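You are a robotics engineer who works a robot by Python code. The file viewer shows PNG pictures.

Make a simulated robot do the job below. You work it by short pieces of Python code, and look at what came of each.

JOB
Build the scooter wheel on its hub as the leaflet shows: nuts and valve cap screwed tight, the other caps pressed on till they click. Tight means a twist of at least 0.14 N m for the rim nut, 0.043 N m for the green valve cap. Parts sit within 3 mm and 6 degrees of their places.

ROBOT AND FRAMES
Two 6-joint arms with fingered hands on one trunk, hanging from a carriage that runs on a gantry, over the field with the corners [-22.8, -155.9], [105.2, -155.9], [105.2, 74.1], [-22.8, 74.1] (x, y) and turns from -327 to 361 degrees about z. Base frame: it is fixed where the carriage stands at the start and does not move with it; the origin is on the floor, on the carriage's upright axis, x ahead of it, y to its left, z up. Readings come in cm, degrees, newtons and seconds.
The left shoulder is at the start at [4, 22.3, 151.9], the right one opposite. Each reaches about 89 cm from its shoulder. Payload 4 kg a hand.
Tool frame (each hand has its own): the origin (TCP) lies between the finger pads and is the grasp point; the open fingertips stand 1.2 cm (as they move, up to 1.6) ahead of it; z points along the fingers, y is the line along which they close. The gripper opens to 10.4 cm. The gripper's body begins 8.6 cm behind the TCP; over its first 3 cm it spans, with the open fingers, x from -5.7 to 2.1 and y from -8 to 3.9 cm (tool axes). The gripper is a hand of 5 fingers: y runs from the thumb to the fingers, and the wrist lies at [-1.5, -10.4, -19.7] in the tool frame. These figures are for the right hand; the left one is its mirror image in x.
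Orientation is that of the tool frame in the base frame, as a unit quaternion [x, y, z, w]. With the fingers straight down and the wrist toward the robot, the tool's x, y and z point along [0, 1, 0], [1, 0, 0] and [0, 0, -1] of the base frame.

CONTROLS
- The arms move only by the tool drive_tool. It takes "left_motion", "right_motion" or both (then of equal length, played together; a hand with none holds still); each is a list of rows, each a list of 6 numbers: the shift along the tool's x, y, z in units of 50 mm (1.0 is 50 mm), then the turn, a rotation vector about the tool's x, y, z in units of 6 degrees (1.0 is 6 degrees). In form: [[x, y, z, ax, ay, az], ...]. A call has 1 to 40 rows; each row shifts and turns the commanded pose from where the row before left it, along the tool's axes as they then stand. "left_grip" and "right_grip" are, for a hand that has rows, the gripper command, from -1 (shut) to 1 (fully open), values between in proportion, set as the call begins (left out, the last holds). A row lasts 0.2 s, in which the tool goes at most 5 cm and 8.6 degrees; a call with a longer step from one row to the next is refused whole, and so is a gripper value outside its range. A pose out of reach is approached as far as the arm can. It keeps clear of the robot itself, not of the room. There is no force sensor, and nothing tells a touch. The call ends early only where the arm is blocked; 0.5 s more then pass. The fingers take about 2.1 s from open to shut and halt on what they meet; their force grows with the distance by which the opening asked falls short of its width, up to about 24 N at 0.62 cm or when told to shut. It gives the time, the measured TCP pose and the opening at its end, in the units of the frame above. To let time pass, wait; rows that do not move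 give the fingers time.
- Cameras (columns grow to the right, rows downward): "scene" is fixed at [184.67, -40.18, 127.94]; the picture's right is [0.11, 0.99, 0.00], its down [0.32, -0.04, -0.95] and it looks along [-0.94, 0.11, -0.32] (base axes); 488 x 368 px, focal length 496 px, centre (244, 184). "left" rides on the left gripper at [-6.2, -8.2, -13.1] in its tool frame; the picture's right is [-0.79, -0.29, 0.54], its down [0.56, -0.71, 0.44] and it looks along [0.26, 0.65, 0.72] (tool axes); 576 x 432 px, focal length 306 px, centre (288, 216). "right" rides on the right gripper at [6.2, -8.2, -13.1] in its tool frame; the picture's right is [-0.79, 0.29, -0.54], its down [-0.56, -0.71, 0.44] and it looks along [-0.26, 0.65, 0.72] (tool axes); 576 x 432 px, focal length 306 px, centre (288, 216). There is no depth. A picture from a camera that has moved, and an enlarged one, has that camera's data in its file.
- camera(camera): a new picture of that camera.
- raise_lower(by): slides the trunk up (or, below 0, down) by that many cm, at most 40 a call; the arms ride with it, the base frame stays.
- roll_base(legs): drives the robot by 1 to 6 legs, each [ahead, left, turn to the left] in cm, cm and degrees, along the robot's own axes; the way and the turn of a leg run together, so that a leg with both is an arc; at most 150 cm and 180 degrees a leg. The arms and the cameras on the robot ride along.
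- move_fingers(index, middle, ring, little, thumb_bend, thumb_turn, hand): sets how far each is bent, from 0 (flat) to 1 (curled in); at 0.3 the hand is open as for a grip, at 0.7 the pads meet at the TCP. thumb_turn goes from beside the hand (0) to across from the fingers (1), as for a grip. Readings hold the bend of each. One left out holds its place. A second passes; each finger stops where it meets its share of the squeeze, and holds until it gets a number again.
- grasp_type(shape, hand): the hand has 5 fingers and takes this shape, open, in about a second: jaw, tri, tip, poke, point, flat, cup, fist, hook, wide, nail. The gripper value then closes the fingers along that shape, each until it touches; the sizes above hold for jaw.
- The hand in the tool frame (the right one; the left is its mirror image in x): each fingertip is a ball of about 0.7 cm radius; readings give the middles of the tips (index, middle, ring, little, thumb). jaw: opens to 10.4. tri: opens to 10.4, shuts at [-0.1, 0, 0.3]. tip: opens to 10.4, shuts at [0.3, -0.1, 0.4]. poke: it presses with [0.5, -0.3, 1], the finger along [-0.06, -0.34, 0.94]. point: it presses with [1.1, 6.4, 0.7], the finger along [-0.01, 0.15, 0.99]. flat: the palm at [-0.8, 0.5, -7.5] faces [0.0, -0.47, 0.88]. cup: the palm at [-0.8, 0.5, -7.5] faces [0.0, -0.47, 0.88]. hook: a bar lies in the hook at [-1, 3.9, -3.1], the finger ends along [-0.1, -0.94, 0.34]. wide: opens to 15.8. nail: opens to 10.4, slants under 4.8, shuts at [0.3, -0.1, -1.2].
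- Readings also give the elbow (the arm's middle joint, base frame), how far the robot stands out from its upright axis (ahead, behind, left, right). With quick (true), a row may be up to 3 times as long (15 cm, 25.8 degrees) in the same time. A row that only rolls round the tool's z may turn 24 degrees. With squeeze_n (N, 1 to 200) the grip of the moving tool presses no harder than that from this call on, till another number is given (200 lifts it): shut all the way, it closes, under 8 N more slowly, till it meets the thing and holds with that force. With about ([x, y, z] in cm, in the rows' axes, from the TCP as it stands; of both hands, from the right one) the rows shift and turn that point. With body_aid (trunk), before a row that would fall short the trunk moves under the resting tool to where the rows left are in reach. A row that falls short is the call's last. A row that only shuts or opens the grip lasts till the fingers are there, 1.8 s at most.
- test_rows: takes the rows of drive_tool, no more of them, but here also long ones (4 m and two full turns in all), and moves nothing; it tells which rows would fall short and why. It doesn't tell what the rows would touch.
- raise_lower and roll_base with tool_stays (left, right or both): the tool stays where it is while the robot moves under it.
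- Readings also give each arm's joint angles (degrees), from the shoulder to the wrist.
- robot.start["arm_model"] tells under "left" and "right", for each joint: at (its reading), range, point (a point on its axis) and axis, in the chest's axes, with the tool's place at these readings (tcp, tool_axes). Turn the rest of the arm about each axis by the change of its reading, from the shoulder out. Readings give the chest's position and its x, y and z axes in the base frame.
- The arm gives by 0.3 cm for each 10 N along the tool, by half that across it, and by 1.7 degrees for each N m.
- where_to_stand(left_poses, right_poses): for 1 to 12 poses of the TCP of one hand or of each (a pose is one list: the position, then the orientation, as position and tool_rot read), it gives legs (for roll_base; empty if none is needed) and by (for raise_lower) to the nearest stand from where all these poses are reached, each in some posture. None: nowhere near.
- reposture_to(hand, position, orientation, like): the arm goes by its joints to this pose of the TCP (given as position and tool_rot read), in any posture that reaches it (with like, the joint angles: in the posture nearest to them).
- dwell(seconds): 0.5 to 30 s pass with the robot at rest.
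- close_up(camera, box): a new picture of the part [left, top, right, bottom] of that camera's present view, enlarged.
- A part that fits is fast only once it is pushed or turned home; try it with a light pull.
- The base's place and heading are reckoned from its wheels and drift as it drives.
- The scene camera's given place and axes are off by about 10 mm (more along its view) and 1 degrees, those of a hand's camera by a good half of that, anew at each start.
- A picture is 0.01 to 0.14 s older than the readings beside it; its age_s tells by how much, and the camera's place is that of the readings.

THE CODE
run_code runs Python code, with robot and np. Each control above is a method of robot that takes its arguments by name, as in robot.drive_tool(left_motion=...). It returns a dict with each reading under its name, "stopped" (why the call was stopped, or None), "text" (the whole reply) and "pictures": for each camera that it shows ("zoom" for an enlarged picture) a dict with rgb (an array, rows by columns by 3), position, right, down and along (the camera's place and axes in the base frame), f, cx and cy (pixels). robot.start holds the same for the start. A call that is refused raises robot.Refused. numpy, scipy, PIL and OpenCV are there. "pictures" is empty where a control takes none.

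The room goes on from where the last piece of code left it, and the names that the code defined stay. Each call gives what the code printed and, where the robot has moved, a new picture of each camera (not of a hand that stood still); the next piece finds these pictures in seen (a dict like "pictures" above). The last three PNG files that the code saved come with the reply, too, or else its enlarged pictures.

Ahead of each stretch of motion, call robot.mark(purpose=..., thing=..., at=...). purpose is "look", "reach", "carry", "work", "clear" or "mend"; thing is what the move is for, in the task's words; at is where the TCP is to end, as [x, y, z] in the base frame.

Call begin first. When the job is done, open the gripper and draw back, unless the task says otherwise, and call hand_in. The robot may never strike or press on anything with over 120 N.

Request:
begin()

```text
The code runs in /workdir/runs/start0.
clock: 0.0
left_position: [59.28, 42.47, 103.84]
left_tool_rot: [0.707, 0.707, -0.001, 0.0]
left_grip_width: 10.37
left_shape: jaw
left_bend: [0.3, 0.3, 0.3, 0.3, 0.3, 0.98]
left_fingertips: [[-1.03, 5.79, 0.28], [1.02, 5.84, 0.31], [3.09, 5.89, 0.02], [5.45, 5.4, -1.77], [-0.04, -5.91, 0.21]]
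left_joint angles: [21.2, 20.0, 0.0, 75.4, 22.2, -60.5, -5.7]
left_elbow: [18.55, 34.26, 122.92]
right_position: [45.02, -46.4, 117.98]
right_tool_rot: [0.707, 0.707, 0.0, 0.0]
right_grip_width: 10.35
right_shape: jaw
right_bend: [0.3, 0.3, 0.3, 0.3, 0.3, 0.98]
right_fingertips: [[1.11, 5.82, 0.33], [-1.01, 5.88, 0.41], [-3.13, 5.97, 0.0], [-5.52, 5.53, -1.81], [0.03, -5.88, 0.17]]
right_joint angles: [-19.4, 72.7, 0.0, 119.8, 43.5, -50.1, 38.1]
right_elbow: [3.68, -55.23, 141.06]
trunk travel left (down, up): [-69.2, 10.8]
robot x, y, heading: [-0.08, -0.19, 0.1]
stands out: [66.8, 9.4, 48.7, 62.8]
chest position: [-0.09, 0.0, 151.88]
chest axes: [[1.0, 0.0, 0.0], [0.0, 1.0, 0.0], [0.0, 0.0, 1.0]]
at 0 s; pictures: scene, right, left
```

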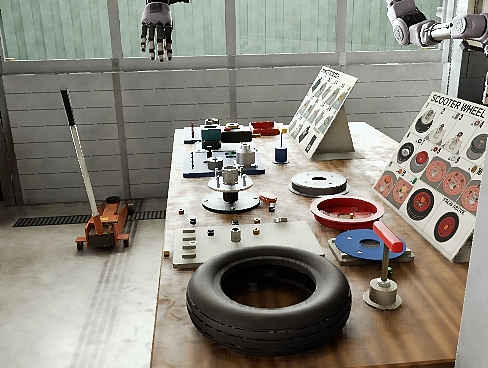

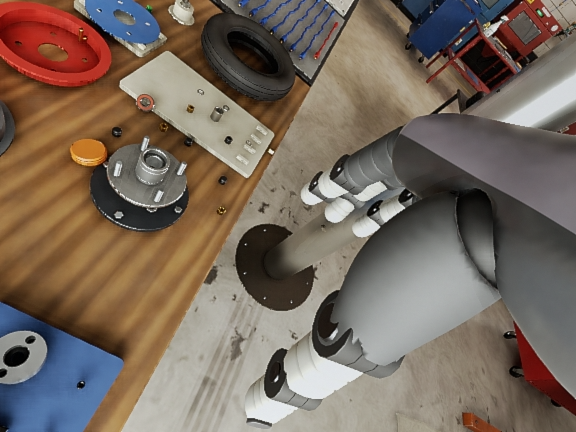

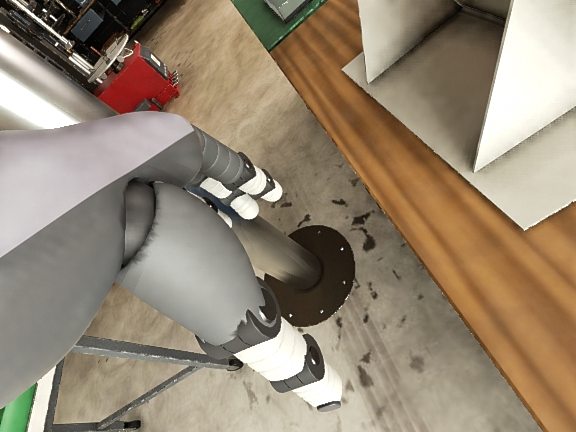

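```python
print(robot.start.keys())
for k,v in robot.start.items():
    if k not in('pictures','text'): print(k,v)
for k,p in robot.start['pictures'].items():
    print(k,{a:b for a,b in p.items() if a!='rgb'})
r=robot.close_up(camera='scene',box=[368,85,488,270])
print(r['text'])
print(r['pictures']['zoom']['rgb'].shape)
```

```text
dict_keys(['stopped', 'text', 'clock', 'left_position', 'left_tool_rot', 'left_grip_width', 'left_shape', 'left_bend', 'left_fingertips', 'left_joint angles', 'left_elbow', 'right_position', 'right_tool_rot', 'right_grip_width', 'right_shape', 'right_bend', 'right_fingertips', 'right_joint angles', 'right_elbow', 'trunk travel left (down, up)', 'robot x, y, heading', 'stands out', 'chest position', 'chest axes', 'pictures', 'arm_model'])
stopped None
clock 0.0
left_position [59.28, 42.47, 103.84]
left_tool_rot [0.707, 0.707, -0.001, 0.0]
left_grip_width 10.37
left_shape jaw
left_bend [0.3, 0.3, 0.3, 0.3, 0.3, 0.98]
left_fingertips [[-1.03, 5.79, 0.28], [1.02, 5.84, 0.31], [3.09, 5.89, 0.02], [5.45, 5.4, -1.77], [-0.04, -5.91, 0.21]]
left_joint angles [21.2, 20.0, 0.0, 75.4, 22.2, -60.5, -5.7]
left_elbow [18.55, 34.26, 122.92]
right_position [45.02, -46.4, 117.98]
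right_tool_rot [0.707, 0.707, 0.0, 0.0]
right_grip_width 10.35
right_shape jaw
right_bend [0.3, 0.3, 0.3, 0.3, 0.3, 0.98]
right_fingertips [[1.11, 5.82, 0.33], [-1.01, 5.88, 0.41], [-3.13, 5.97, 0.0], [-5.52, 5.53, -1.81], [0.03, -5.88, 0.17]]
right_joint angles [-19.4, 72.7, 0.0, 119.8, 43.5, -50.1, 38.1]
right_elbow [3.68, -55.23, 141.06]
trunk travel left (down, up) [-69.2, 10.8]
robot x, y, heading [-0.08, -0.19, 0.1]
stands out [66.8, 9.4, 48.7, 62.8]
chest position [-0.09, 0.0, 151.88]
chest axes [[1.0, 0.0, 0.0], [0.0, 1.0, 0.0], [0.0, 0.0, 1.0]]
arm_model {'left': {'at': [21.18, 20.01, 0.0, 75.39, 22.21, -60.53, -5.69], 'range': [[-66.0, 170.0], [-23.0, 147.0], [0.0, 0.0], [2.0, 144.0], [-164.0, 164.0], [-115.0, 115.0], [-172.0, 172.0]], 'point': [[4.0, 15.24, 0.0], [4.0, 22.3, 0.0], [7.5, 25.83, -9.04], [18.51, 34.07, -29.06], [28.55, 35.93, -30.63], [48.81, 43.97, -28.3], [52.12, 43.97, -32.69]], 'axis': [[0.0, -1.0, 0.0], [0.9325, 0.0, 0.3613], [0.0, 0.0, 0.0], [0.1236, -0.9396, -0.3191], [-0.9879, -0.0863, -0.1286], [0.0792, -0.9951, 0.0596], [-0.6019, -0.0001, 0.7986]], 'slides': [False, False, False, False, False, False, False], 'tcp': [59.25, 42.47, -48.02], 'tool_axes': [[0.0, 1.0, 0.0001], [1.0, 0.0, 0.0], [0.0, 0.0001, -1.0]]}, 'right': {'at': [-19.4, 72.69, 0.0, 119.81, 43.54, -50.13, 38.15], 'range': [[-66.0, 170.0], [-23.0, 147.0], [0.0, 0.0], [2.0, 144.0], [-164.0, 164.0], [-115.0, 115.0], [-172.0, 172.0]], 'point': [[4.0, -15.23, 0.0], [4.0, -22.3, 0.0], [2.98, -32.16, -2.89], [3.46, -55.15, -10.66], [13.19, -52.97, -13.37], [34.5, -47.92, -14.16], [37.81, -47.92, -18.56]], 'axis': [[0.0, -1.0, 0.0], [-0.9432, 0.0, 0.3321], [0.0, 0.0, 0.0], [0.3171, -0.2975, 0.9005], [0.8675, 0.4747, -0.1487], [0.4939, -0.7863, 0.3713], [0.6017, 0.0007, -0.7987]],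 'slides': [False, False, False, False, False, False, False], 'tcp': [44.94, -46.4, -33.89], 'tool_axes': [[-0.0006, 1.0, 0.0004], [1.0, 0.0006, -0.0001], [-0.0001, 0.0004, -1.0]]}}
scene {'position': array([184.67, -40.18, 127.94]), 'right': array([0.1118, 0.9937, 0.    ]), 'down': array([ 0.3155, -0.0355, -0.9483]), 'along': array([-0.9423,  0.1061, -0.3174]), 'f': 495.6, 'cx': 244.0, 'cy': 184.0, 'age_s': 0.048}
right {'position': array([ 36.68, -40.28, 131.17]), 'right': array([ 0.2889, -0.7891,  0.5421]), 'down': array([-0.7046, -0.5586, -0.4375]), 'along': array([ 0.6481, -0.2556, -0.7174]), 'f': 306.0, 'cx': 288.0, 'cy': 216.0, 'age_s': 0.025}
left {'position': array([ 50.89,  36.29, 117.16]), 'right': array([-0.29  , -0.7884, -0.5425]), 'down': array([-0.7056,  0.5591, -0.4353]), 'along': array([ 0.6465,  0.2566, -0.7185]), 'f': 306.0, 'cx': 288.0, 'cy': 216.0, 'age_s': 0.028}
1.99 times; it has an f, cx and cy of its own
(368, 488, 3)
at 0 s; pictures: 002_zoom.png
```

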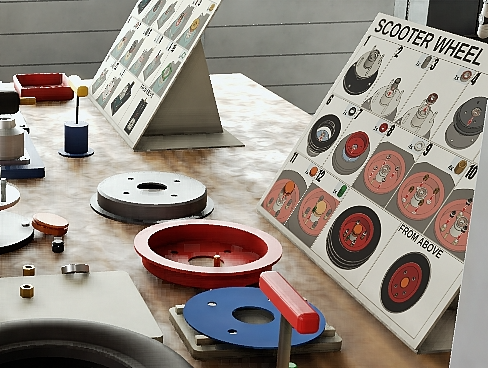

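```python
from PIL import Image
import cv2
def zoom(cam,box,name=None,scale=2):
    r=robot.close_up(camera=cam,box=list(box))
    p=r['pictures']['zoom']
    if name:
        im=Image.fromarray(p['rgb']); im=im.resize((im.width*scale,im.height*scale),Image.LANCZOS); im.save(name)
    return p
zoom('scene',[408,90,488,150],'a.png')
zoom('scene',[388,130,468,190],'b.png')
zoom('scene',[370,160,450,220],'c.png')
```

```text
at 0 s; pictures: a.png, b.png, c.png
```

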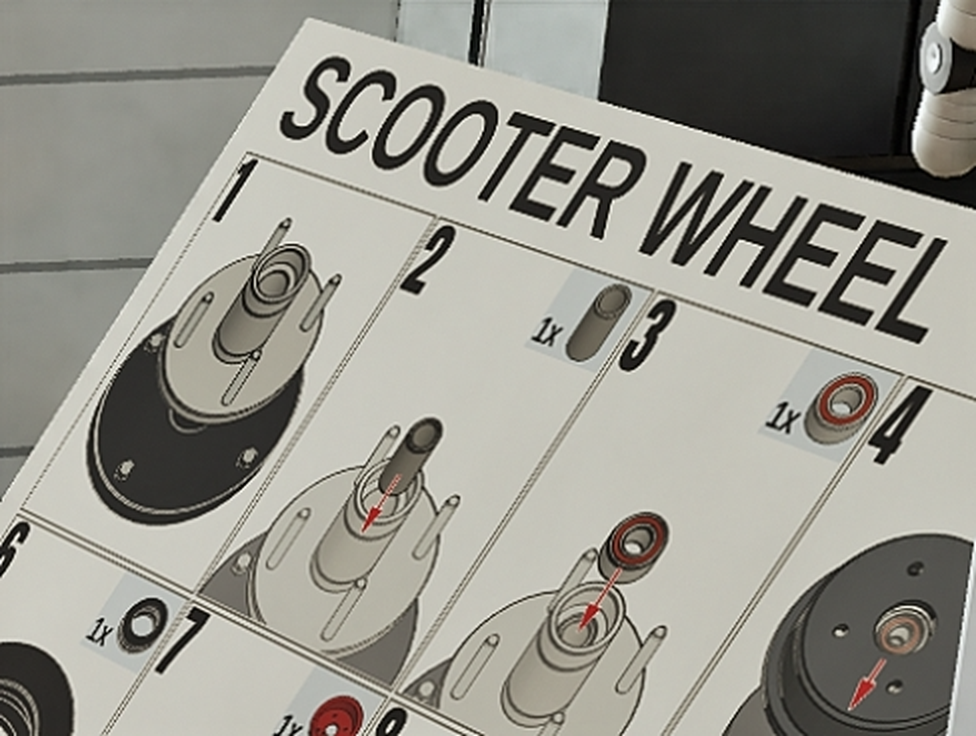

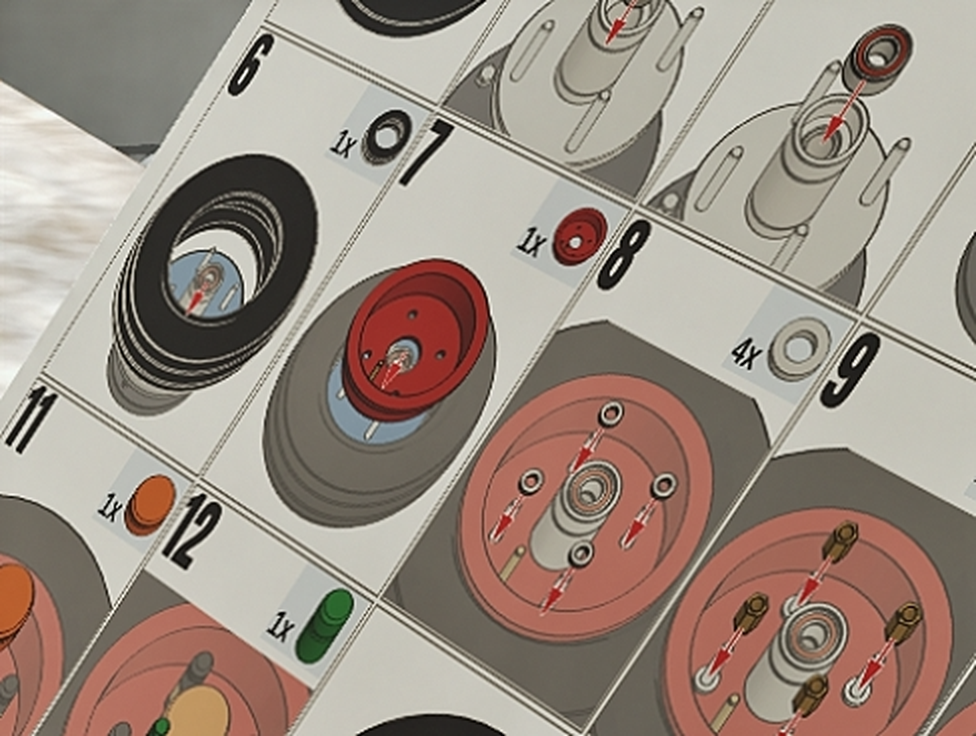

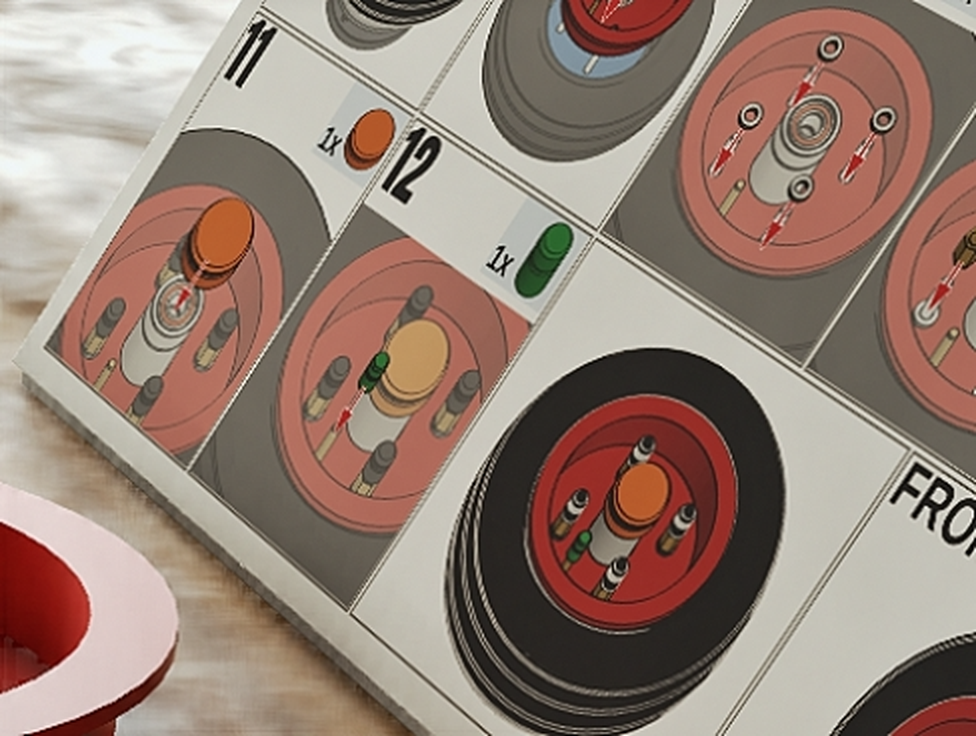

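```python
zoom('scene',[428,115,488,160],'a.png')
zoom('scene',[418,150,488,203],'b.png')
zoom('scene',[400,185,488,251],'c.png')
```

```text
at 0 s; pictures: a.png, b.png, c.png
```

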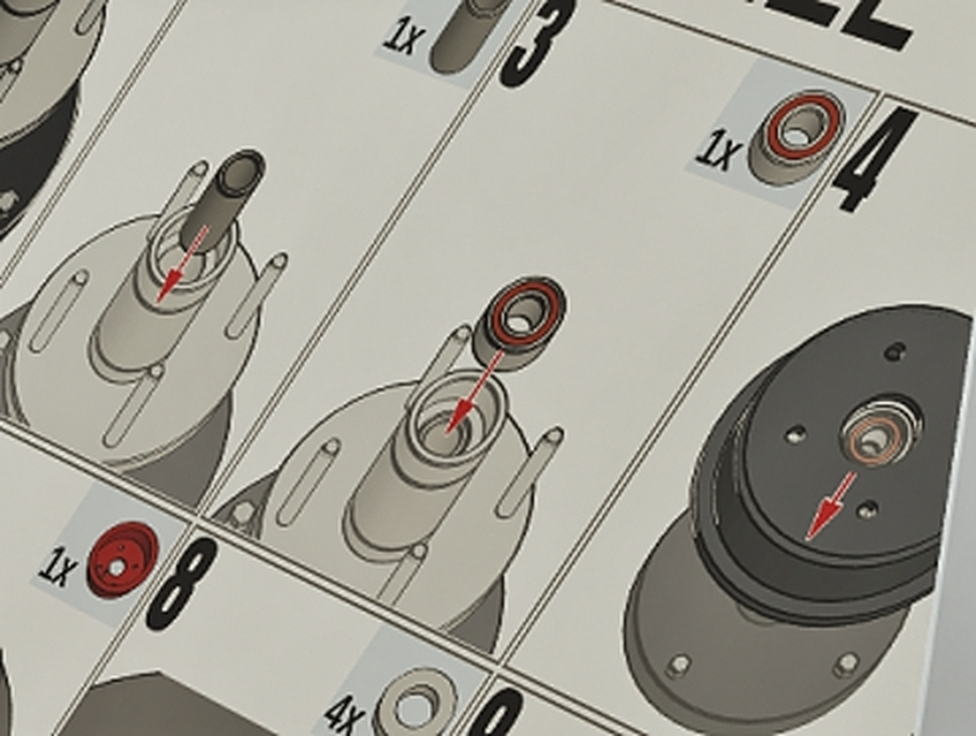

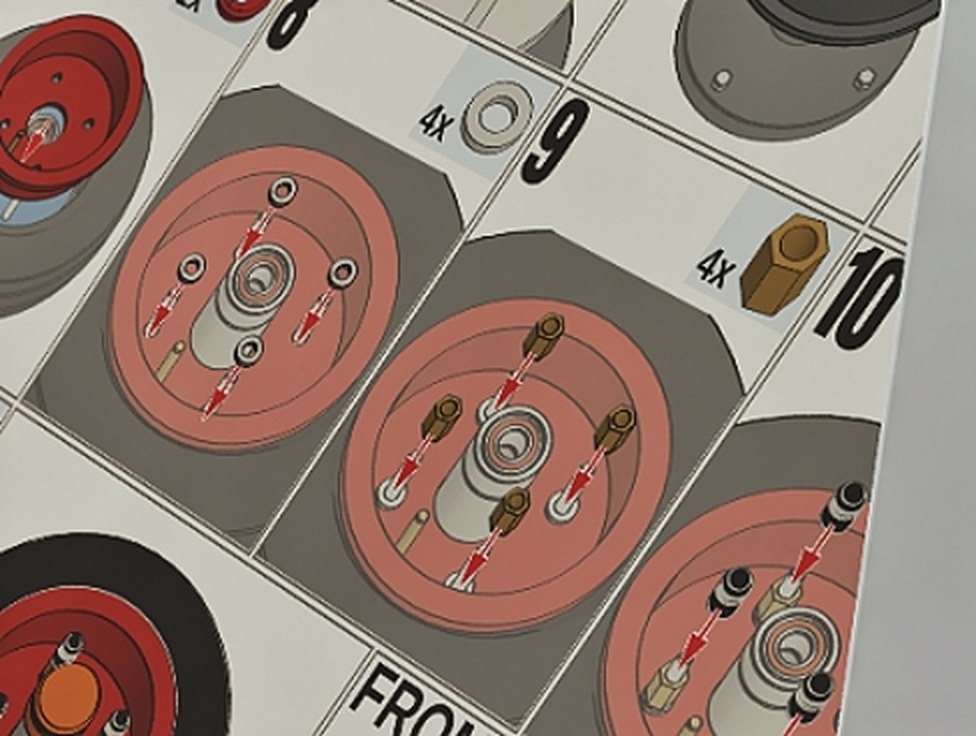

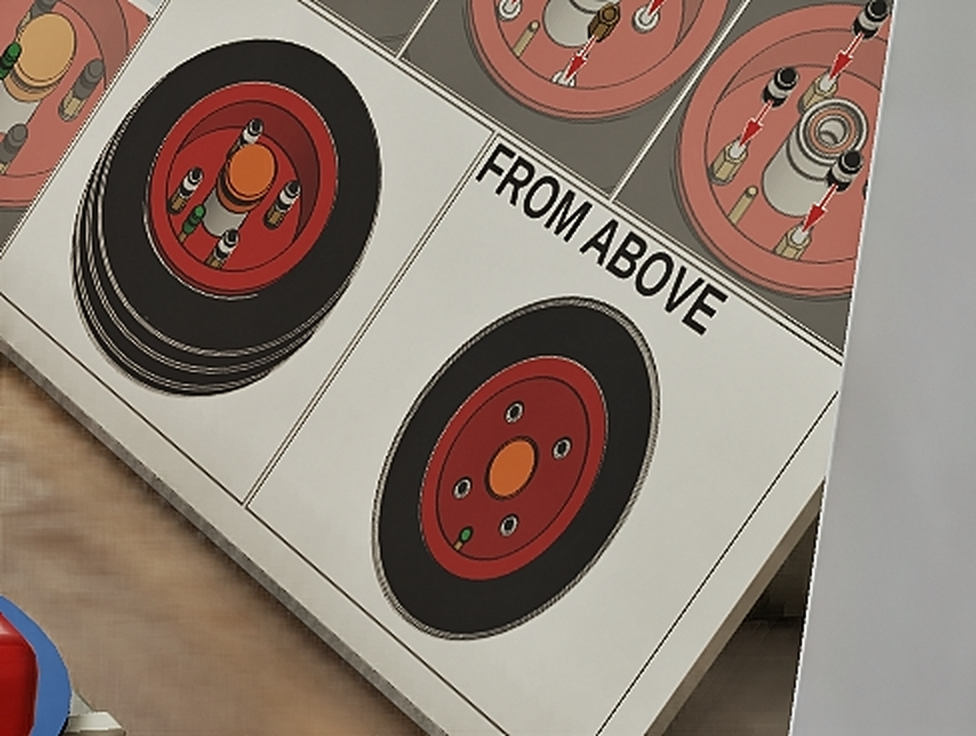

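```python
zoom('scene',[160,160,290,258],'a.png')
zoom('scene',[280,160,420,265],'b.png')
zoom('scene',[160,200,300,305],'c.png')
```

```text
at 0 s; pictures: a.png, b.png, c.png
```

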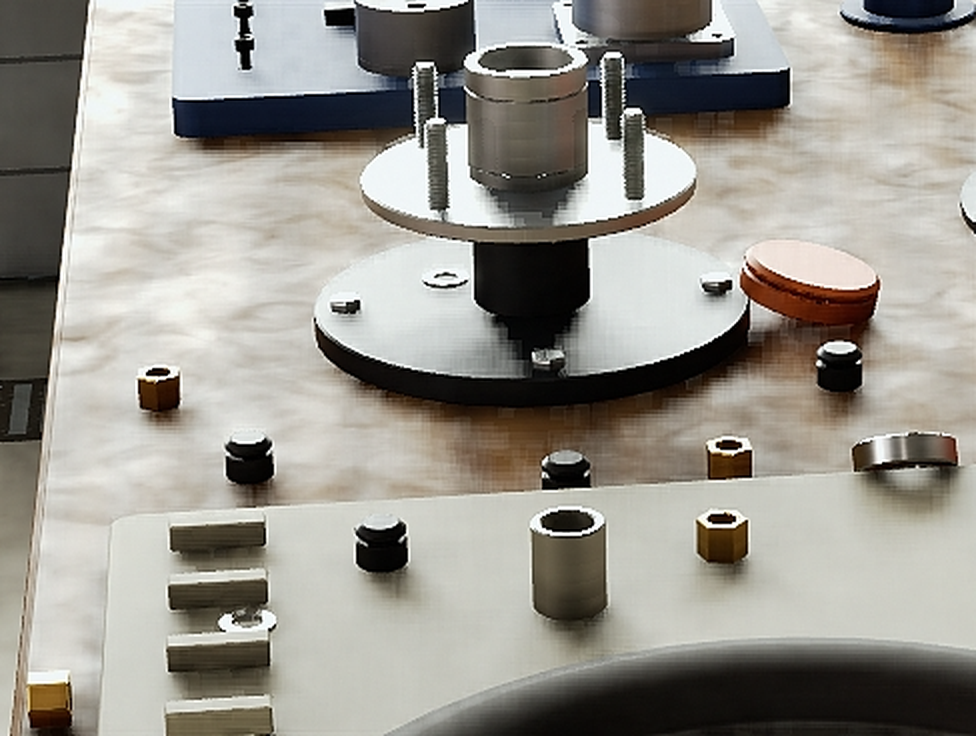

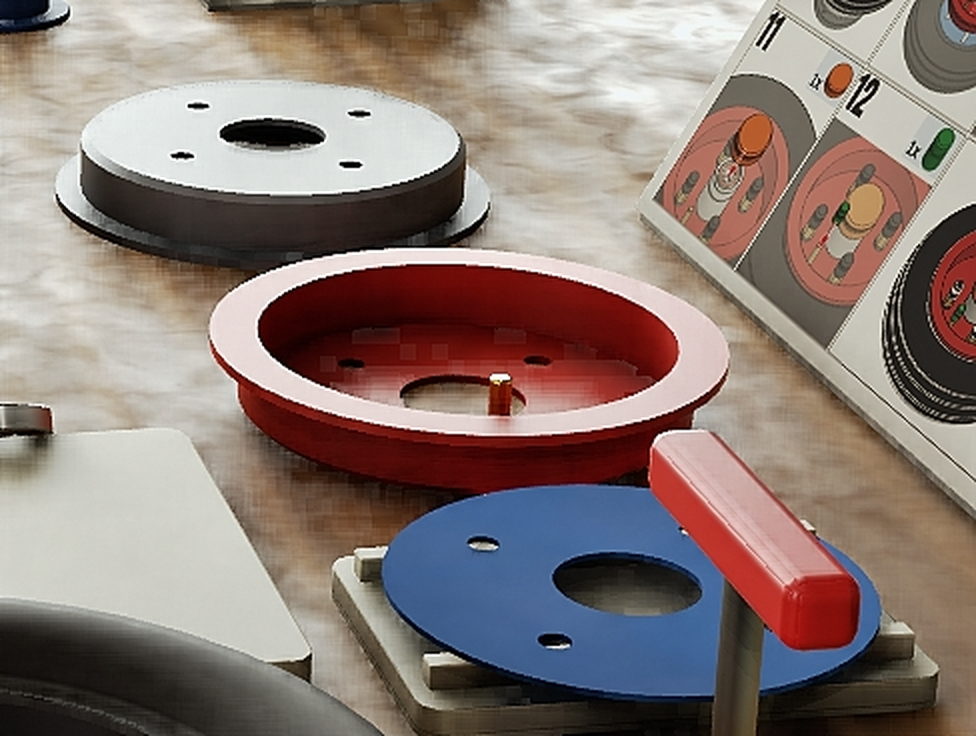

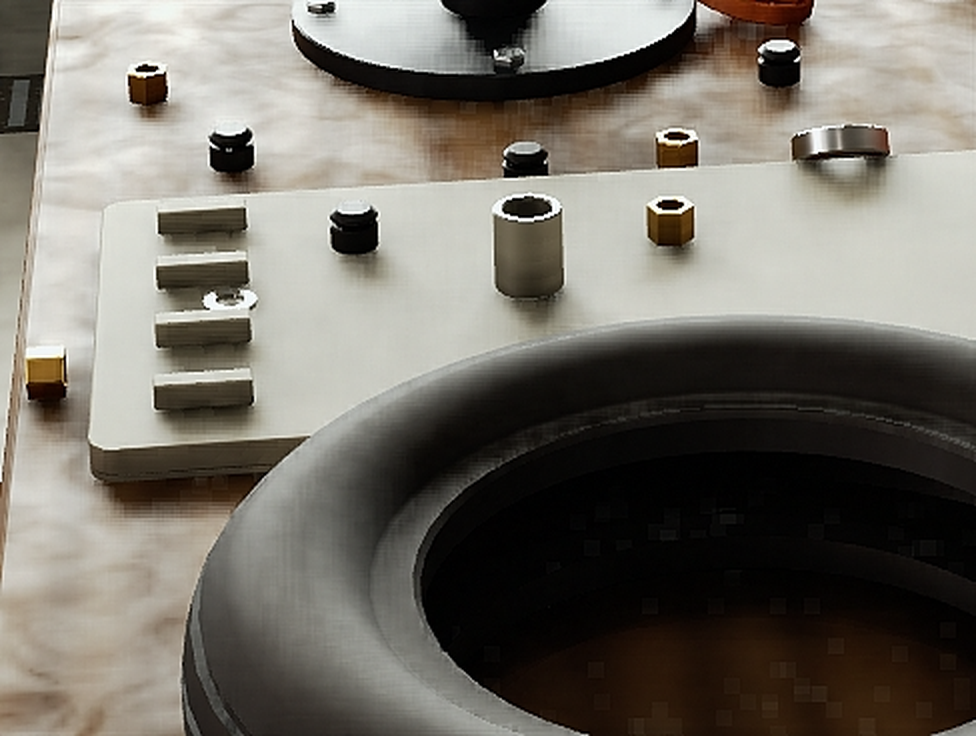

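```python
zoom('right',[60,110,240,245],'a.png')
zoom('right',[110,40,290,175],'b.png')
zoom('right',[0,0,200,150],'c.png')
```

```text
at 0 s; pictures: a.png, b.png, c.png
```

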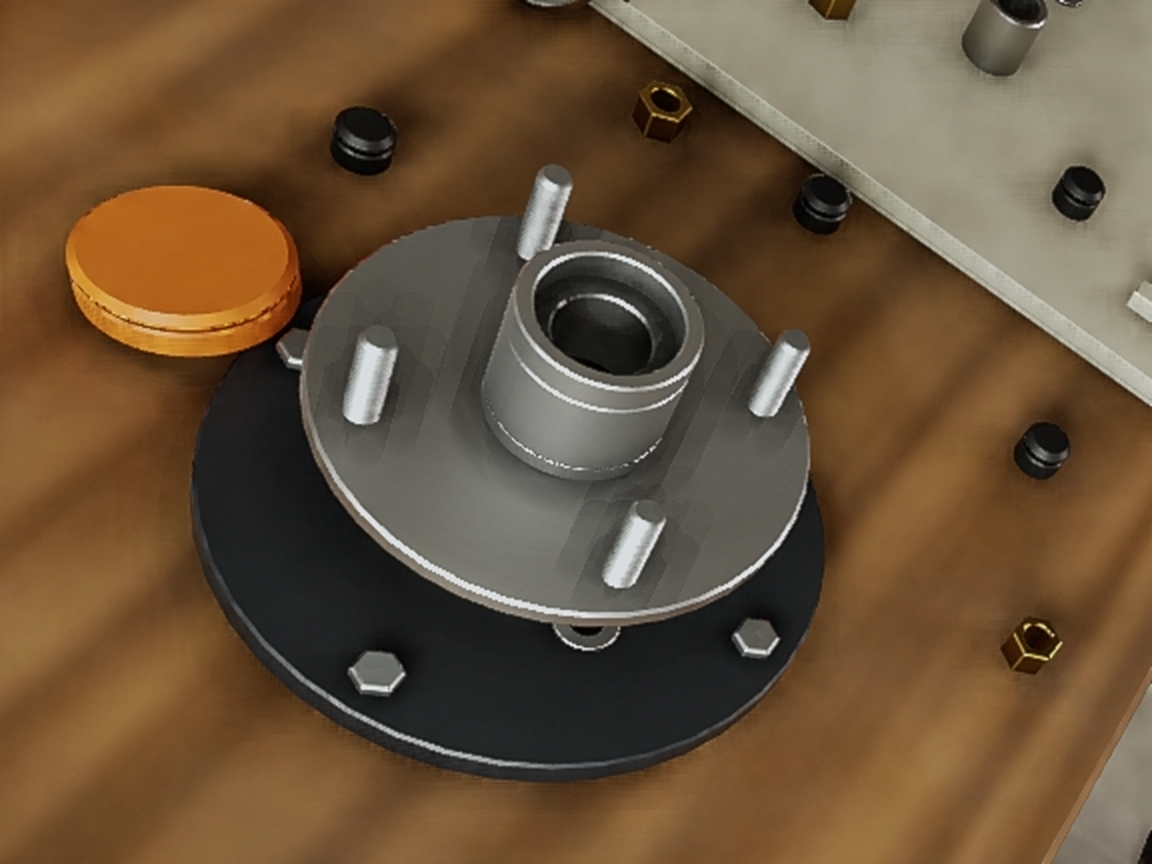

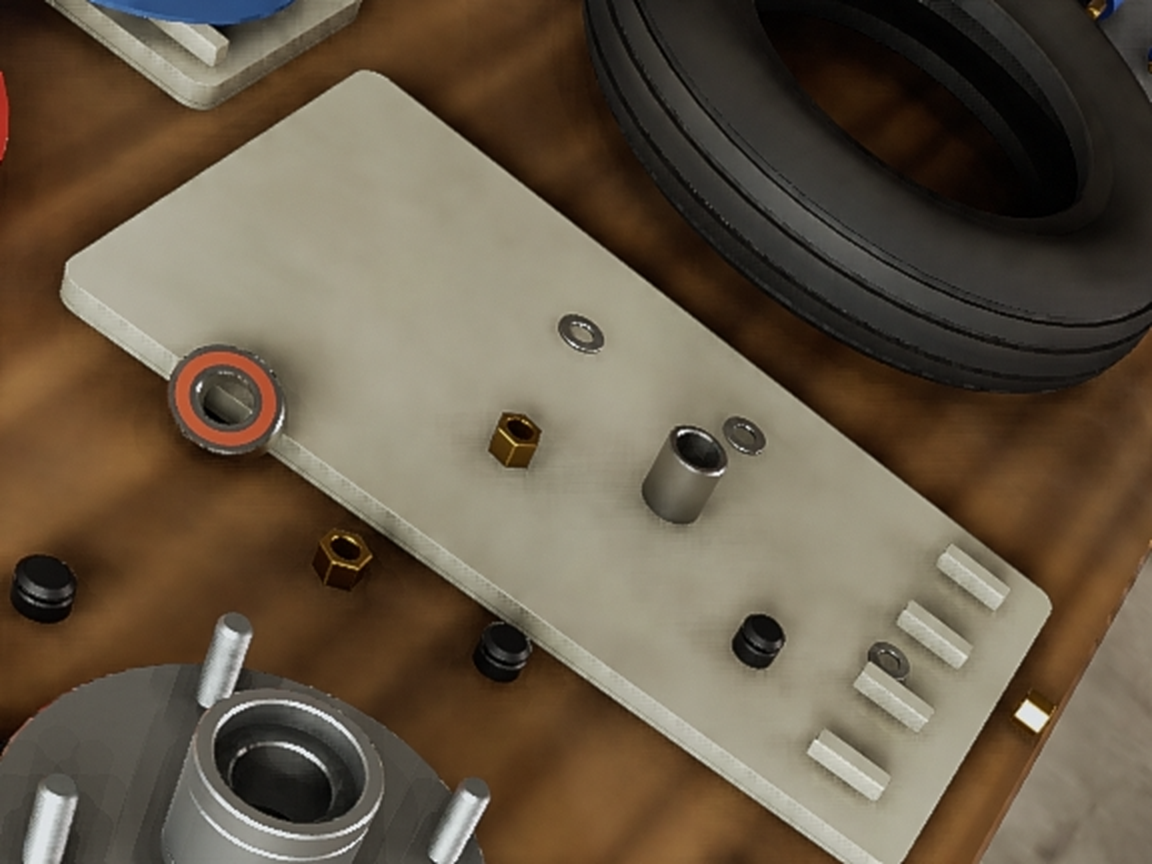

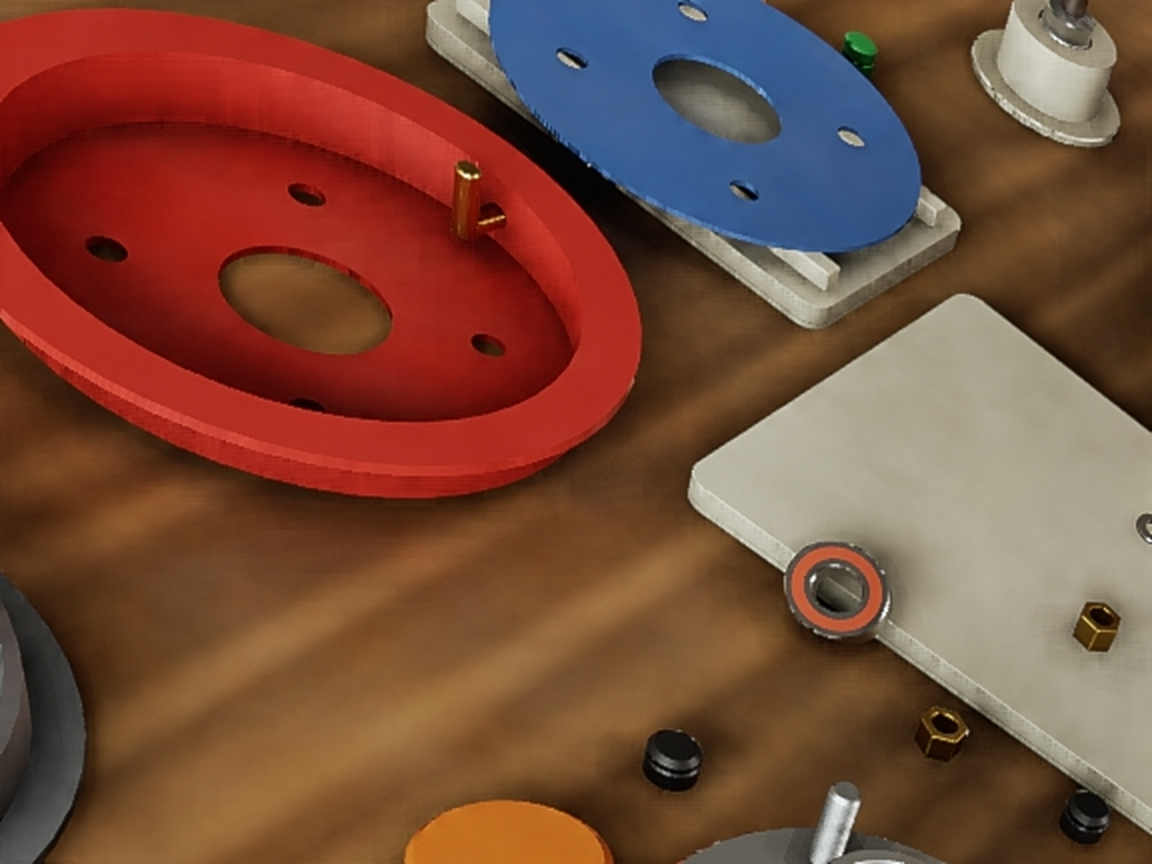

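```python
zoom('scene',[320,210,440,320],'a.png')
zoom('scene',[170,100,330,190],'b.png')
zoom('scene',[170,230,370,368],'c.png')
```

```text
at 0 s; pictures: a.png, b.png, c.png
```

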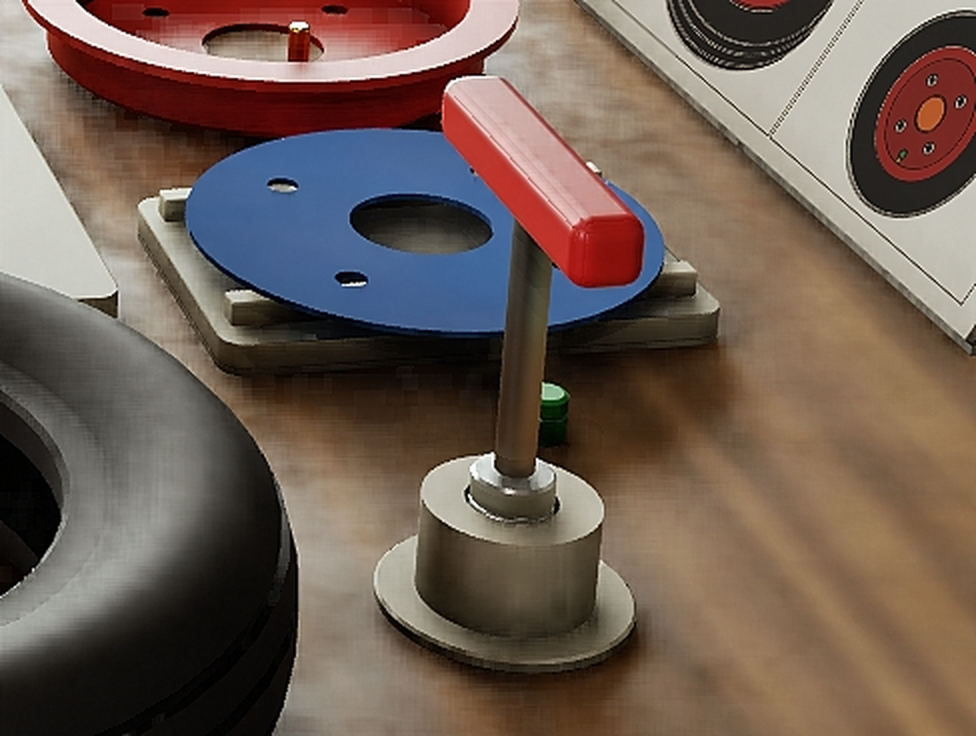

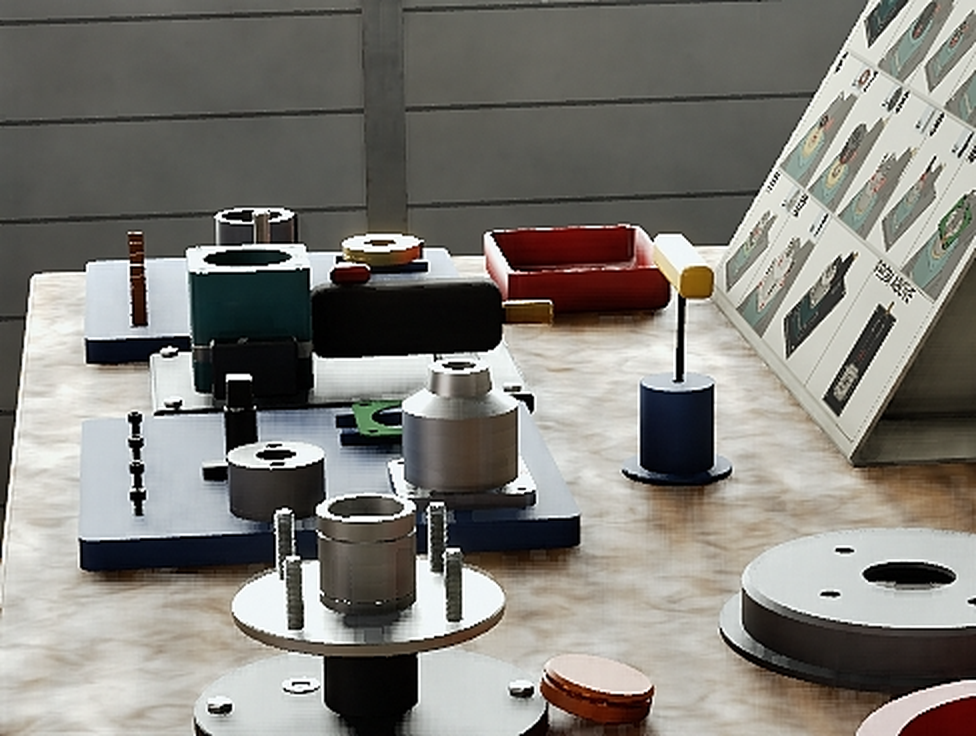

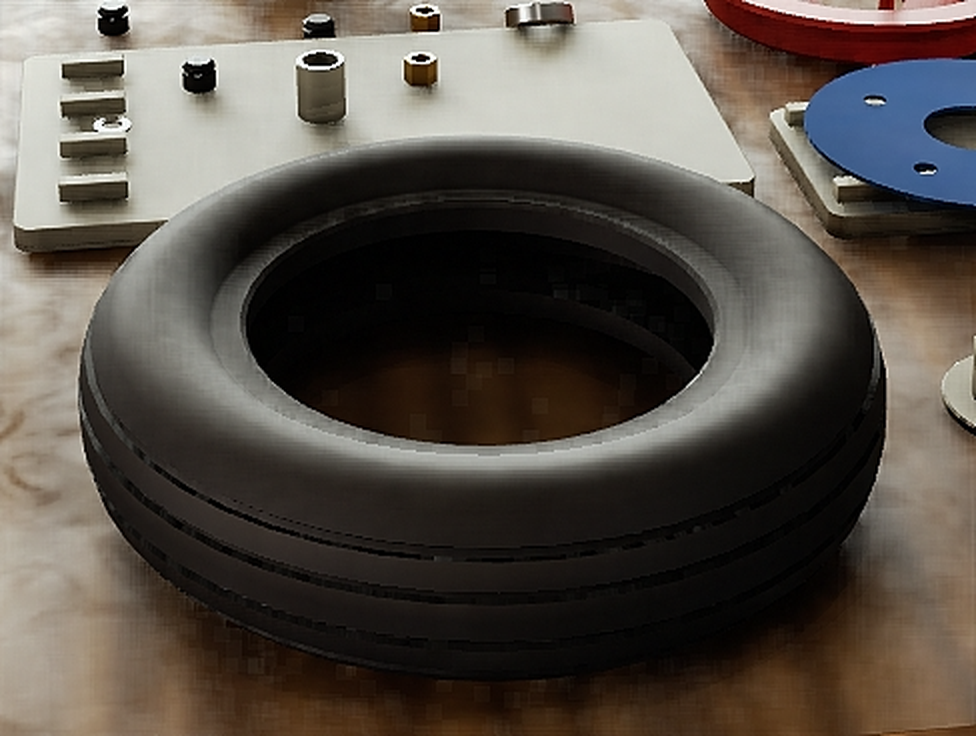

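```python
import time, pickle
from scipy.spatial.transform import Rotation as Rot
from scipy.optimize import least_squares
np.set_printoptions(precision=2,suppress=True,linewidth=160)
PICS={}
STATE={'last':robot.start}
def handpose(r,hand):
    return np.array(r[hand+'_position'],float), Rot.from_quat(r[hand+'_tool_rot']).as_matrix()
def store(name,p,cam,scale=1):
    d=dict(p); d['cam']=cam; d['scale']=scale
    if cam!='scene':
        d['hand']=handpose(STATE['last'],cam)
    PICS[name]=d
    return d
def zoom(cam,box,name,scale=2,show=True):
    r=robot.close_up(camera=cam,box=[int(b) for b in box])
    p=r['pictures']['zoom']
    d=store(name,p,cam,scale)
    if show:
        im=Image.fromarray(p['rgb']); im=im.resize((im.width*scale,im.height*scale),Image.LANCZOS); im.save(name+'.png')
    return d
def ray(name,u,v):
    p=PICS[name]; s=p['scale']
    d=p['along']+p['right']*(u/s-p['cx'])/p['f']+p['down']*(v/s-p['cy'])/p['f']
    return np.array(p['position']), d/np.linalg.norm(d)
def tri(*obs):
    A=np.zeros((3,3));b=np.zeros(3);rs=[]
    for o in obs:
        c,d=ray(*o); M=np.eye(3)-np.outer(d,d); A+=M;b+=M@c; rs.append((c,M))
    x=np.linalg.solve(A,b)
    return x,[round(float(np.linalg.norm(M@(x-c))),2) for c,M in rs]
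def onz(name,u,v,z):
    c,d=ray(name,u,v); return c+d*(z-c[2])/d[2]
zoom('scene',[160,160,290,258],'s1',show=False)
zoom('scene',[280,160,420,265],'s2',show=False)
zoom('scene',[320,210,440,320],'s3',show=False)
zoom('scene',[170,230,370,368],'s4',show=False)
zoom('right',[60,110,240,245],'r1',show=False)
zoom('right',[110,40,290,175],'r2',show=False)
zoom('right',[0,0,200,150],'r3',show=False)
for n in PICS: print(n,PICS[n]['f'],PICS[n]['cx'],PICS[n]['cy'],PICS[n]['rgb'].shape)
pairs={'hubtop':[('s1',526,59),('r1',610,312)],
'studA':[('s1',633,111),('r1',554,175)],
'studB':[('s1',612,55),('r1',379,337)],
'studC':[('s1',424,64),('r1',648,511)],
'studD':[('s1',436,121),('r1',793,341)],
'nut1':[('s1',159,372),('r1',1038,634)],
'nut2':[('s1',729,443),('r1',665,98)],
'nut3':[('s1',722,516),('r2',520,427)],
'nut4':[('s1',49,690),('r2',1033,712)],
'cap1':[('s1',839,347),('r1',364,124)],
'cap2':[('s1',566,457),('r1',826,189)],
'cap3':[('s1',248,437),('r1',1047,436)],
'cap4':[('s1',381,521),('r1',1082,180)],
'spacer':[('s1',568,518),('r2',698,449)],
'orange':[('s1',812,264),('r1',182,250)],
'bolt1':[('s1',344,300),('r1',757,636)],
'washer1':[('s1',445,278),('r1',587,629)],
'washer2':[('s1',247,621),('r2',888,660)],
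'valve':[('s2',500,377),('r3',467,168)],
'green':[('s3',551,391),('r3',860,43)],
'bluec':[('s2',627,583),('r3',717,97)],
'redc':[('s2',463,395),('r3',306,298)],
}
for k,v in pairs.items(): print(k,*tri(*v))
```

```text
s1 1860.3 315.3 90.2 (368, 488, 3)
s2 1727.4 -125.5 84.7 (368, 488, 3)
s3 1657.9 -211.0 -87.0 (368, 488, 3)
s4 1209.2 180.6 -81.0 (368, 488, 3)
r1 979.1 729.6 339.2 (432, 576, 3)
r2 979.1 569.6 563.2 (432, 576, 3)
r3 881.2 829.4 622.1 (432, 576, 3)
hubtop [ 66.08 -31.02  92.24] [0.7, 0.7]
studA [ 69.3  -27.77  91.27] [0.69, 0.69]
studB [ 62.79 -27.78  91.25] [0.71, 0.71]
studC [ 62.74 -34.29  91.24] [0.73, 0.73]
studD [ 69.21 -34.27  91.23] [0.73, 0.73]
nut1 [ 71.22 -43.64  83.82] [0.84, 0.84]
nut2 [ 80.15 -26.07  83.93] [0.72, 0.72]
nut3 [ 87.9  -27.34  84.96] [0.71, 0.71]
nut4 [ 93.46 -46.36  83.54] [0.8, 0.8]
cap1 [ 72.93 -21.44  84.06] [0.72, 0.72]
cap2 [ 80.78 -31.17  84.04] [0.73, 0.73]
cap3 [ 77.61 -40.76  83.99] [0.75, 0.75]
cap4 [ 86.91 -37.05  84.99] [0.72, 0.72]
spacer [ 90.65 -32.04  86.38] [0.72, 0.72]
orange [ 66.22 -21.27  84.52] [0.72, 0.72]
bolt1 [ 65.97 -37.41  84.01] [0.81, 0.81]
washer1 [ 63.63 -33.89  83.74] [0.88, 0.88]
washer2 [ 90.63 -41.    83.87] [0.76, 0.76]
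valve [85.64 -5.45 86.3 ] [0.65, 0.65]
green [107.55  -5.44  84.36] [0.69, 0.69]
bluec [98.08 -5.65 84.98] [0.61, 0.61]
redc [79.95 -4.75 83.3 ] [0.74, 0.74]
at 0 s; pictures: 022_zoom.png, 023_zoom.png, 024_zoom.png
```

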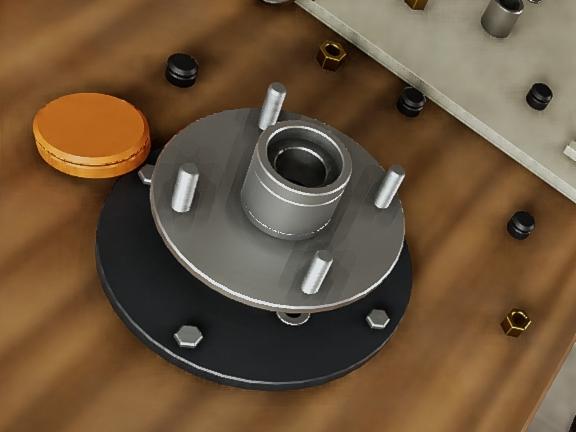

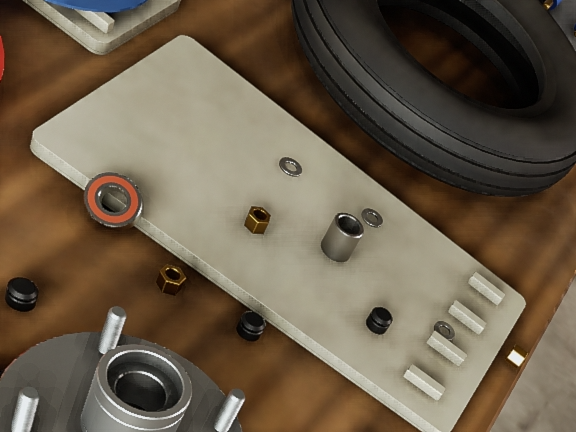

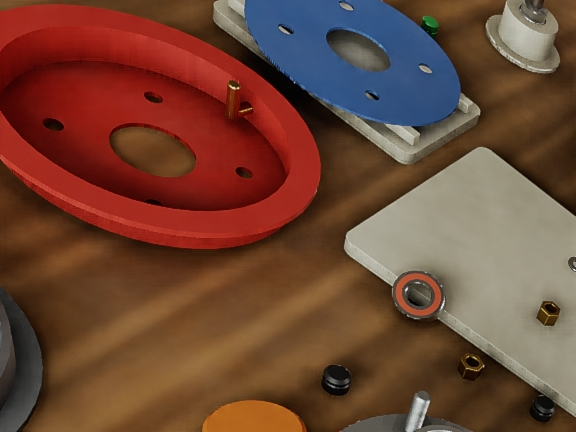

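```python
AM=robot.start['arm_model']
JI=[0,1,3,4,5,6]
def rodr(a,t):
    K=np.array([[0,-a[2],a[1]],[a[2],0,-a[0]],[-a[1],a[0],0]])
    return np.eye(3)+np.sin(t)*K+(1-np.cos(t))*K@K
class Arm:
    def __init__(s,h):
        m=AM[h]; s.h=h
        s.at=np.array(m['at'])[JI]; s.rng=np.array(m['range'])[JI]
        s.pt=np.array(m['point'])[JI]; ax=np.array(m['axis'])[JI]; s.ax=ax/np.linalg.norm(ax,axis=1)[:,None]
        s.tcp=np.array(m['tcp']); s.R0=Rot.from_matrix(np.array(m['tool_axes']).T).as_matrix()
    def fk(s,q,full=False):
        R=np.eye(3);t=np.zeros(3);P=[];A=[]
        for i in range(6):
            P.append(R@s.pt[i]+t);A.append(R@s.ax[i])
            Ri=rodr(s.ax[i],np.radians(q[i]-s.at[i]))
            t=R@(s.pt[i]-Ri@s.pt[i])+t; R=R@Ri
        p=R@s.tcp+t; Rt=R@s.R0
        if full: return p,Rt,np.array(P),np.array(A)
        return p,Rt
    def ik(s,p,R,q0,it=40):
        q=np.array(q0,float)
        for k in range(it):
            pp,RR,P,A=s.fk(q,True)
            e=np.r_[p-pp,20*Rot.from_matrix(R@RR.T).as_rotvec()]
            if np.linalg.norm(e)<0.01: return q,0.0
            J=np.vstack([np.cross(A,pp-P).T,20*A.T])
            dq=np.degrees(J.T@np.linalg.solve(J@J.T+0.3*np.eye(6),e))
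            m=np.abs(dq).max()
            if m>15: dq*=15/m
            q=np.clip(q+dq,s.rng[:,0],s.rng[:,1])
        return q,np.linalg.norm(e)
ARM={h:Arm(h) for h in('left','right')}
def Rz(d): return rodr(np.array([0,0,1.]),np.radians(d))
def Rx(d): return rodr(np.array([1,0,0.]),np.radians(d))
def Ry(d): return rodr(np.array([0,1,0.]),np.radians(d))
RD=np.array([[0,1,0],[1,0,0],[0,0,-1.]])
def Rdown(yaw): return Rz(yaw)@RD   # yaw = direction of tool y (thumb->fingers) in base frame
# mirror check
qa=ARM['right'].at
print(ARM['right'].fk(ARM['left'].at*np.array([1,1,1,1,1,1]))[0], ARM['left'].tcp)
for h in ARM:
    a=ARM[h]; p,R,P,A=a.fk(a.at,True); print(h,np.linalg.norm(P[2]-P[1]),np.linalg.norm(P[4]-P[2]), R.T@(P[4]-p),R.T@(P[5]-p),R.T@A[5])
def yawrange(h,pc,y0=0,step=10):
    a=ARM[h]; q0=ARM['left'].at if h=='left' else a.at
    q,e=a.ik(pc,Rdown(y0),q0,100)
    if e>0.05: return None
    out=[]
    for sg in(-1,1):
        qq=q.copy(); y=y0
        while abs(y-y0)<400:
            q2,e=a.ik(pc,Rdown(y+sg*step),qq,25)
            if e>0.05 or np.abs(q2-qq).max()>45: break
            qq=q2;y+=sg*step
        out.append(y)
    return out
t=time.time()
for dz in(-70,-60,-50,-40):
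    print('dz',dz)
    for x in (15,25,35,45,55,65):
        print(x,[yawrange('right',np.array([x,y,dz])) for y in(-50,-35,-20,-5,10,25)])
print(time.time()-t)
```

```text
[ 59.25 -42.47 -48.01] [ 59.25  42.47 -48.02]
left 34.547888502772494 31.88538223073388 [  1.5  -10.44 -19.72] [  1.5   -7.13 -15.33] [-0.  -0.6 -0.8]
right 34.54055153004943 32.06250925925792 [ -1.51 -10.44 -19.73] [ -1.51  -7.13 -15.33] [0.  0.6 0.8]
dz -70
15 [[0, 150], [0, 160], [0, 170], None, None, None]
25 [[-190, 80], [-170, 160], [-160, 170], None, None, None]
35 [[-130, 40], [-170, 120], [-150, 180], None, None, None]
45 [[-80, 10], [-100, 60], [-90, 90], [-40, 90], None, None]
55 [None, [-10, 0], [-30, 30], None, None, None]
65 [None, None, None, None, None, None]
dz -60
15 [None, [-160, 150], [-30, 140], None, None, None]
25 [[-170, 160], [-150, 140], [-30, 130], None, None, None]
35 [[-180, 140], [-160, 140], [-60, 140], None, None, None]
45 [[-140, 60], [-170, 130], [-150, 180], None, None, None]
55 [[-80, 20], [-100, 60], [-90, 80], None, None, None]
65 [None, None, [-30, 20], None, None, None]
dz -50
15 [None, None, None, None, None, None]
25 [None, [-120, 130], None, None, None, None]
35 [[-130, 120], [-120, 120], [0, 100], None, None, None]
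45 [[-180, 110], [-130, 110], [-30, 110], None, None, None]
55 [[-120, 50], [-140, 100], [-130, 120], None, None, None]
65 [[-60, 0], [-80, 40], [-70, 60], [0, 60], None, None]
dz -40
15 [None, None, None, None, None, None]
25 [None, None, None, None, None, None]
35 [None, [-100, 30], None, None, None, None]
45 [[-110, 100], [-100, 100], [0, 80], None, None, None]
55 [[-140, 70], [-120, 100], [-110, 100], None, None, None]
65 [[-90, 30], [-100, 70], [-90, 90], None, None, None]
12.951383829116821
at 0 s; pictures: none, as the robot has not moved
```

```python
def mosaic(cam,box,tw,th):
    # 6x mosaic of box
    x0,y0,x1,y1=box; S=6
    out=np.zeros(((y1-y0)*S,(x1-x0)*S,3),np.uint8)
    base=robot.start['pictures'][cam]
    for ty in range(y0,y1,th):
        for tx in range(x0,x1,tw):
            tx2=min(tx,base['rgb'].shape[1]-tw); ty2=min(ty,base['rgb'].shape[0]-th)
            p=robot.close_up(camera=cam,box=[tx2,ty2,tx2+tw,ty2+th])['pictures']['zoom']
            k=S*base['f']/p['f']
            M=np.array([[k,0,(base['cx']-x0)*S-k*p['cx']+0.5*k-0.5],[0,k,(base['cy']-y0)*S-k*p['cy']+0.5*k-0.5]])
            w=cv2.warpAffine(p['rgb'],M,(out.shape[1],out.shape[0]),flags=cv2.INTER_CUBIC,borderMode=cv2.BORDER_REPLICATE)
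            m=cv2.warpAffine(np.ones(p['rgb'].shape[:2],np.uint8),M,(out.shape[1],out.shape[0]),flags=cv2.INTER_NEAREST)
            out[m>0]=w[m>0]
    return out
L=mosaic('scene',(368,88,488,268),80,60)
Image.fromarray(L).save('a.png')
print(L.shape)
```

```text
(1080, 720, 3)
at 0 s; pictures: a.png
```

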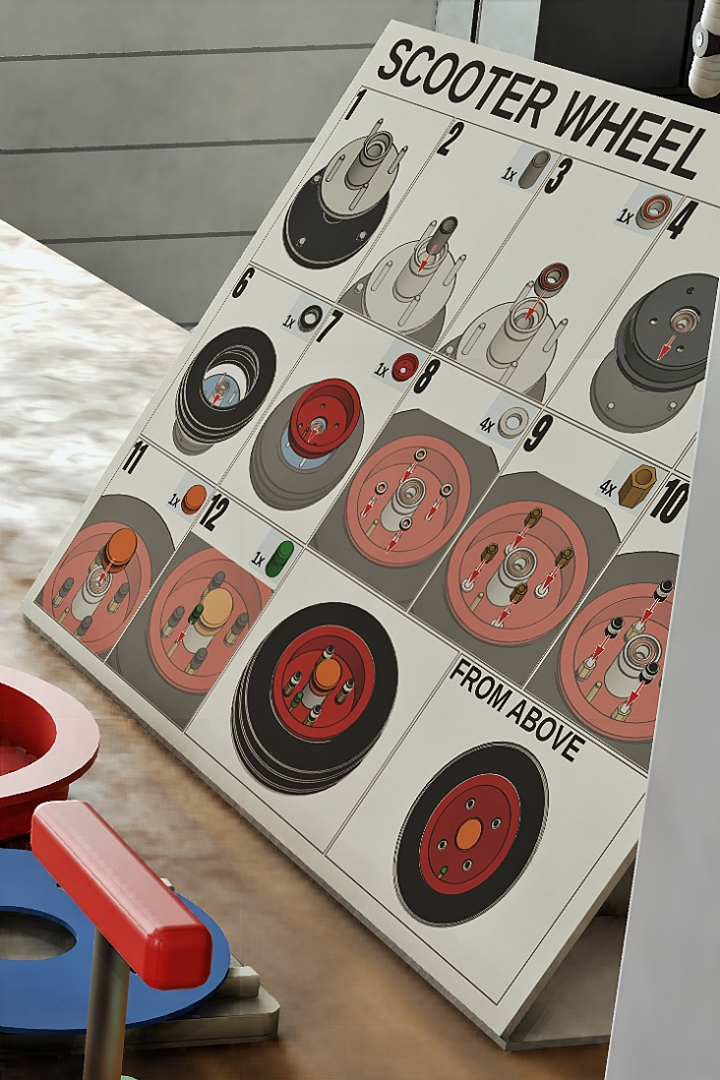

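```python
src=np.float32([[362,88],[35,601],[497,1004],[250,263],[137,437],[683,195],[543,407],[410,612],[327,854],[184,729]])
dst=np.float32([[0,0],[0,3],[5,3],[0,1],[0,2],[3,0],[3,1],[3,2],[3.5,3],[2,3]])*np.float32([240,330])+np.float32([30,110])
H,_=cv2.findHomography(src,dst)
W=cv2.warpPerspective(L,H,(1280,1130),flags=cv2.INTER_CUBIC)
Image.fromarray(W).save('a.png')
```

```text
at 0 s; pictures: a.png
```

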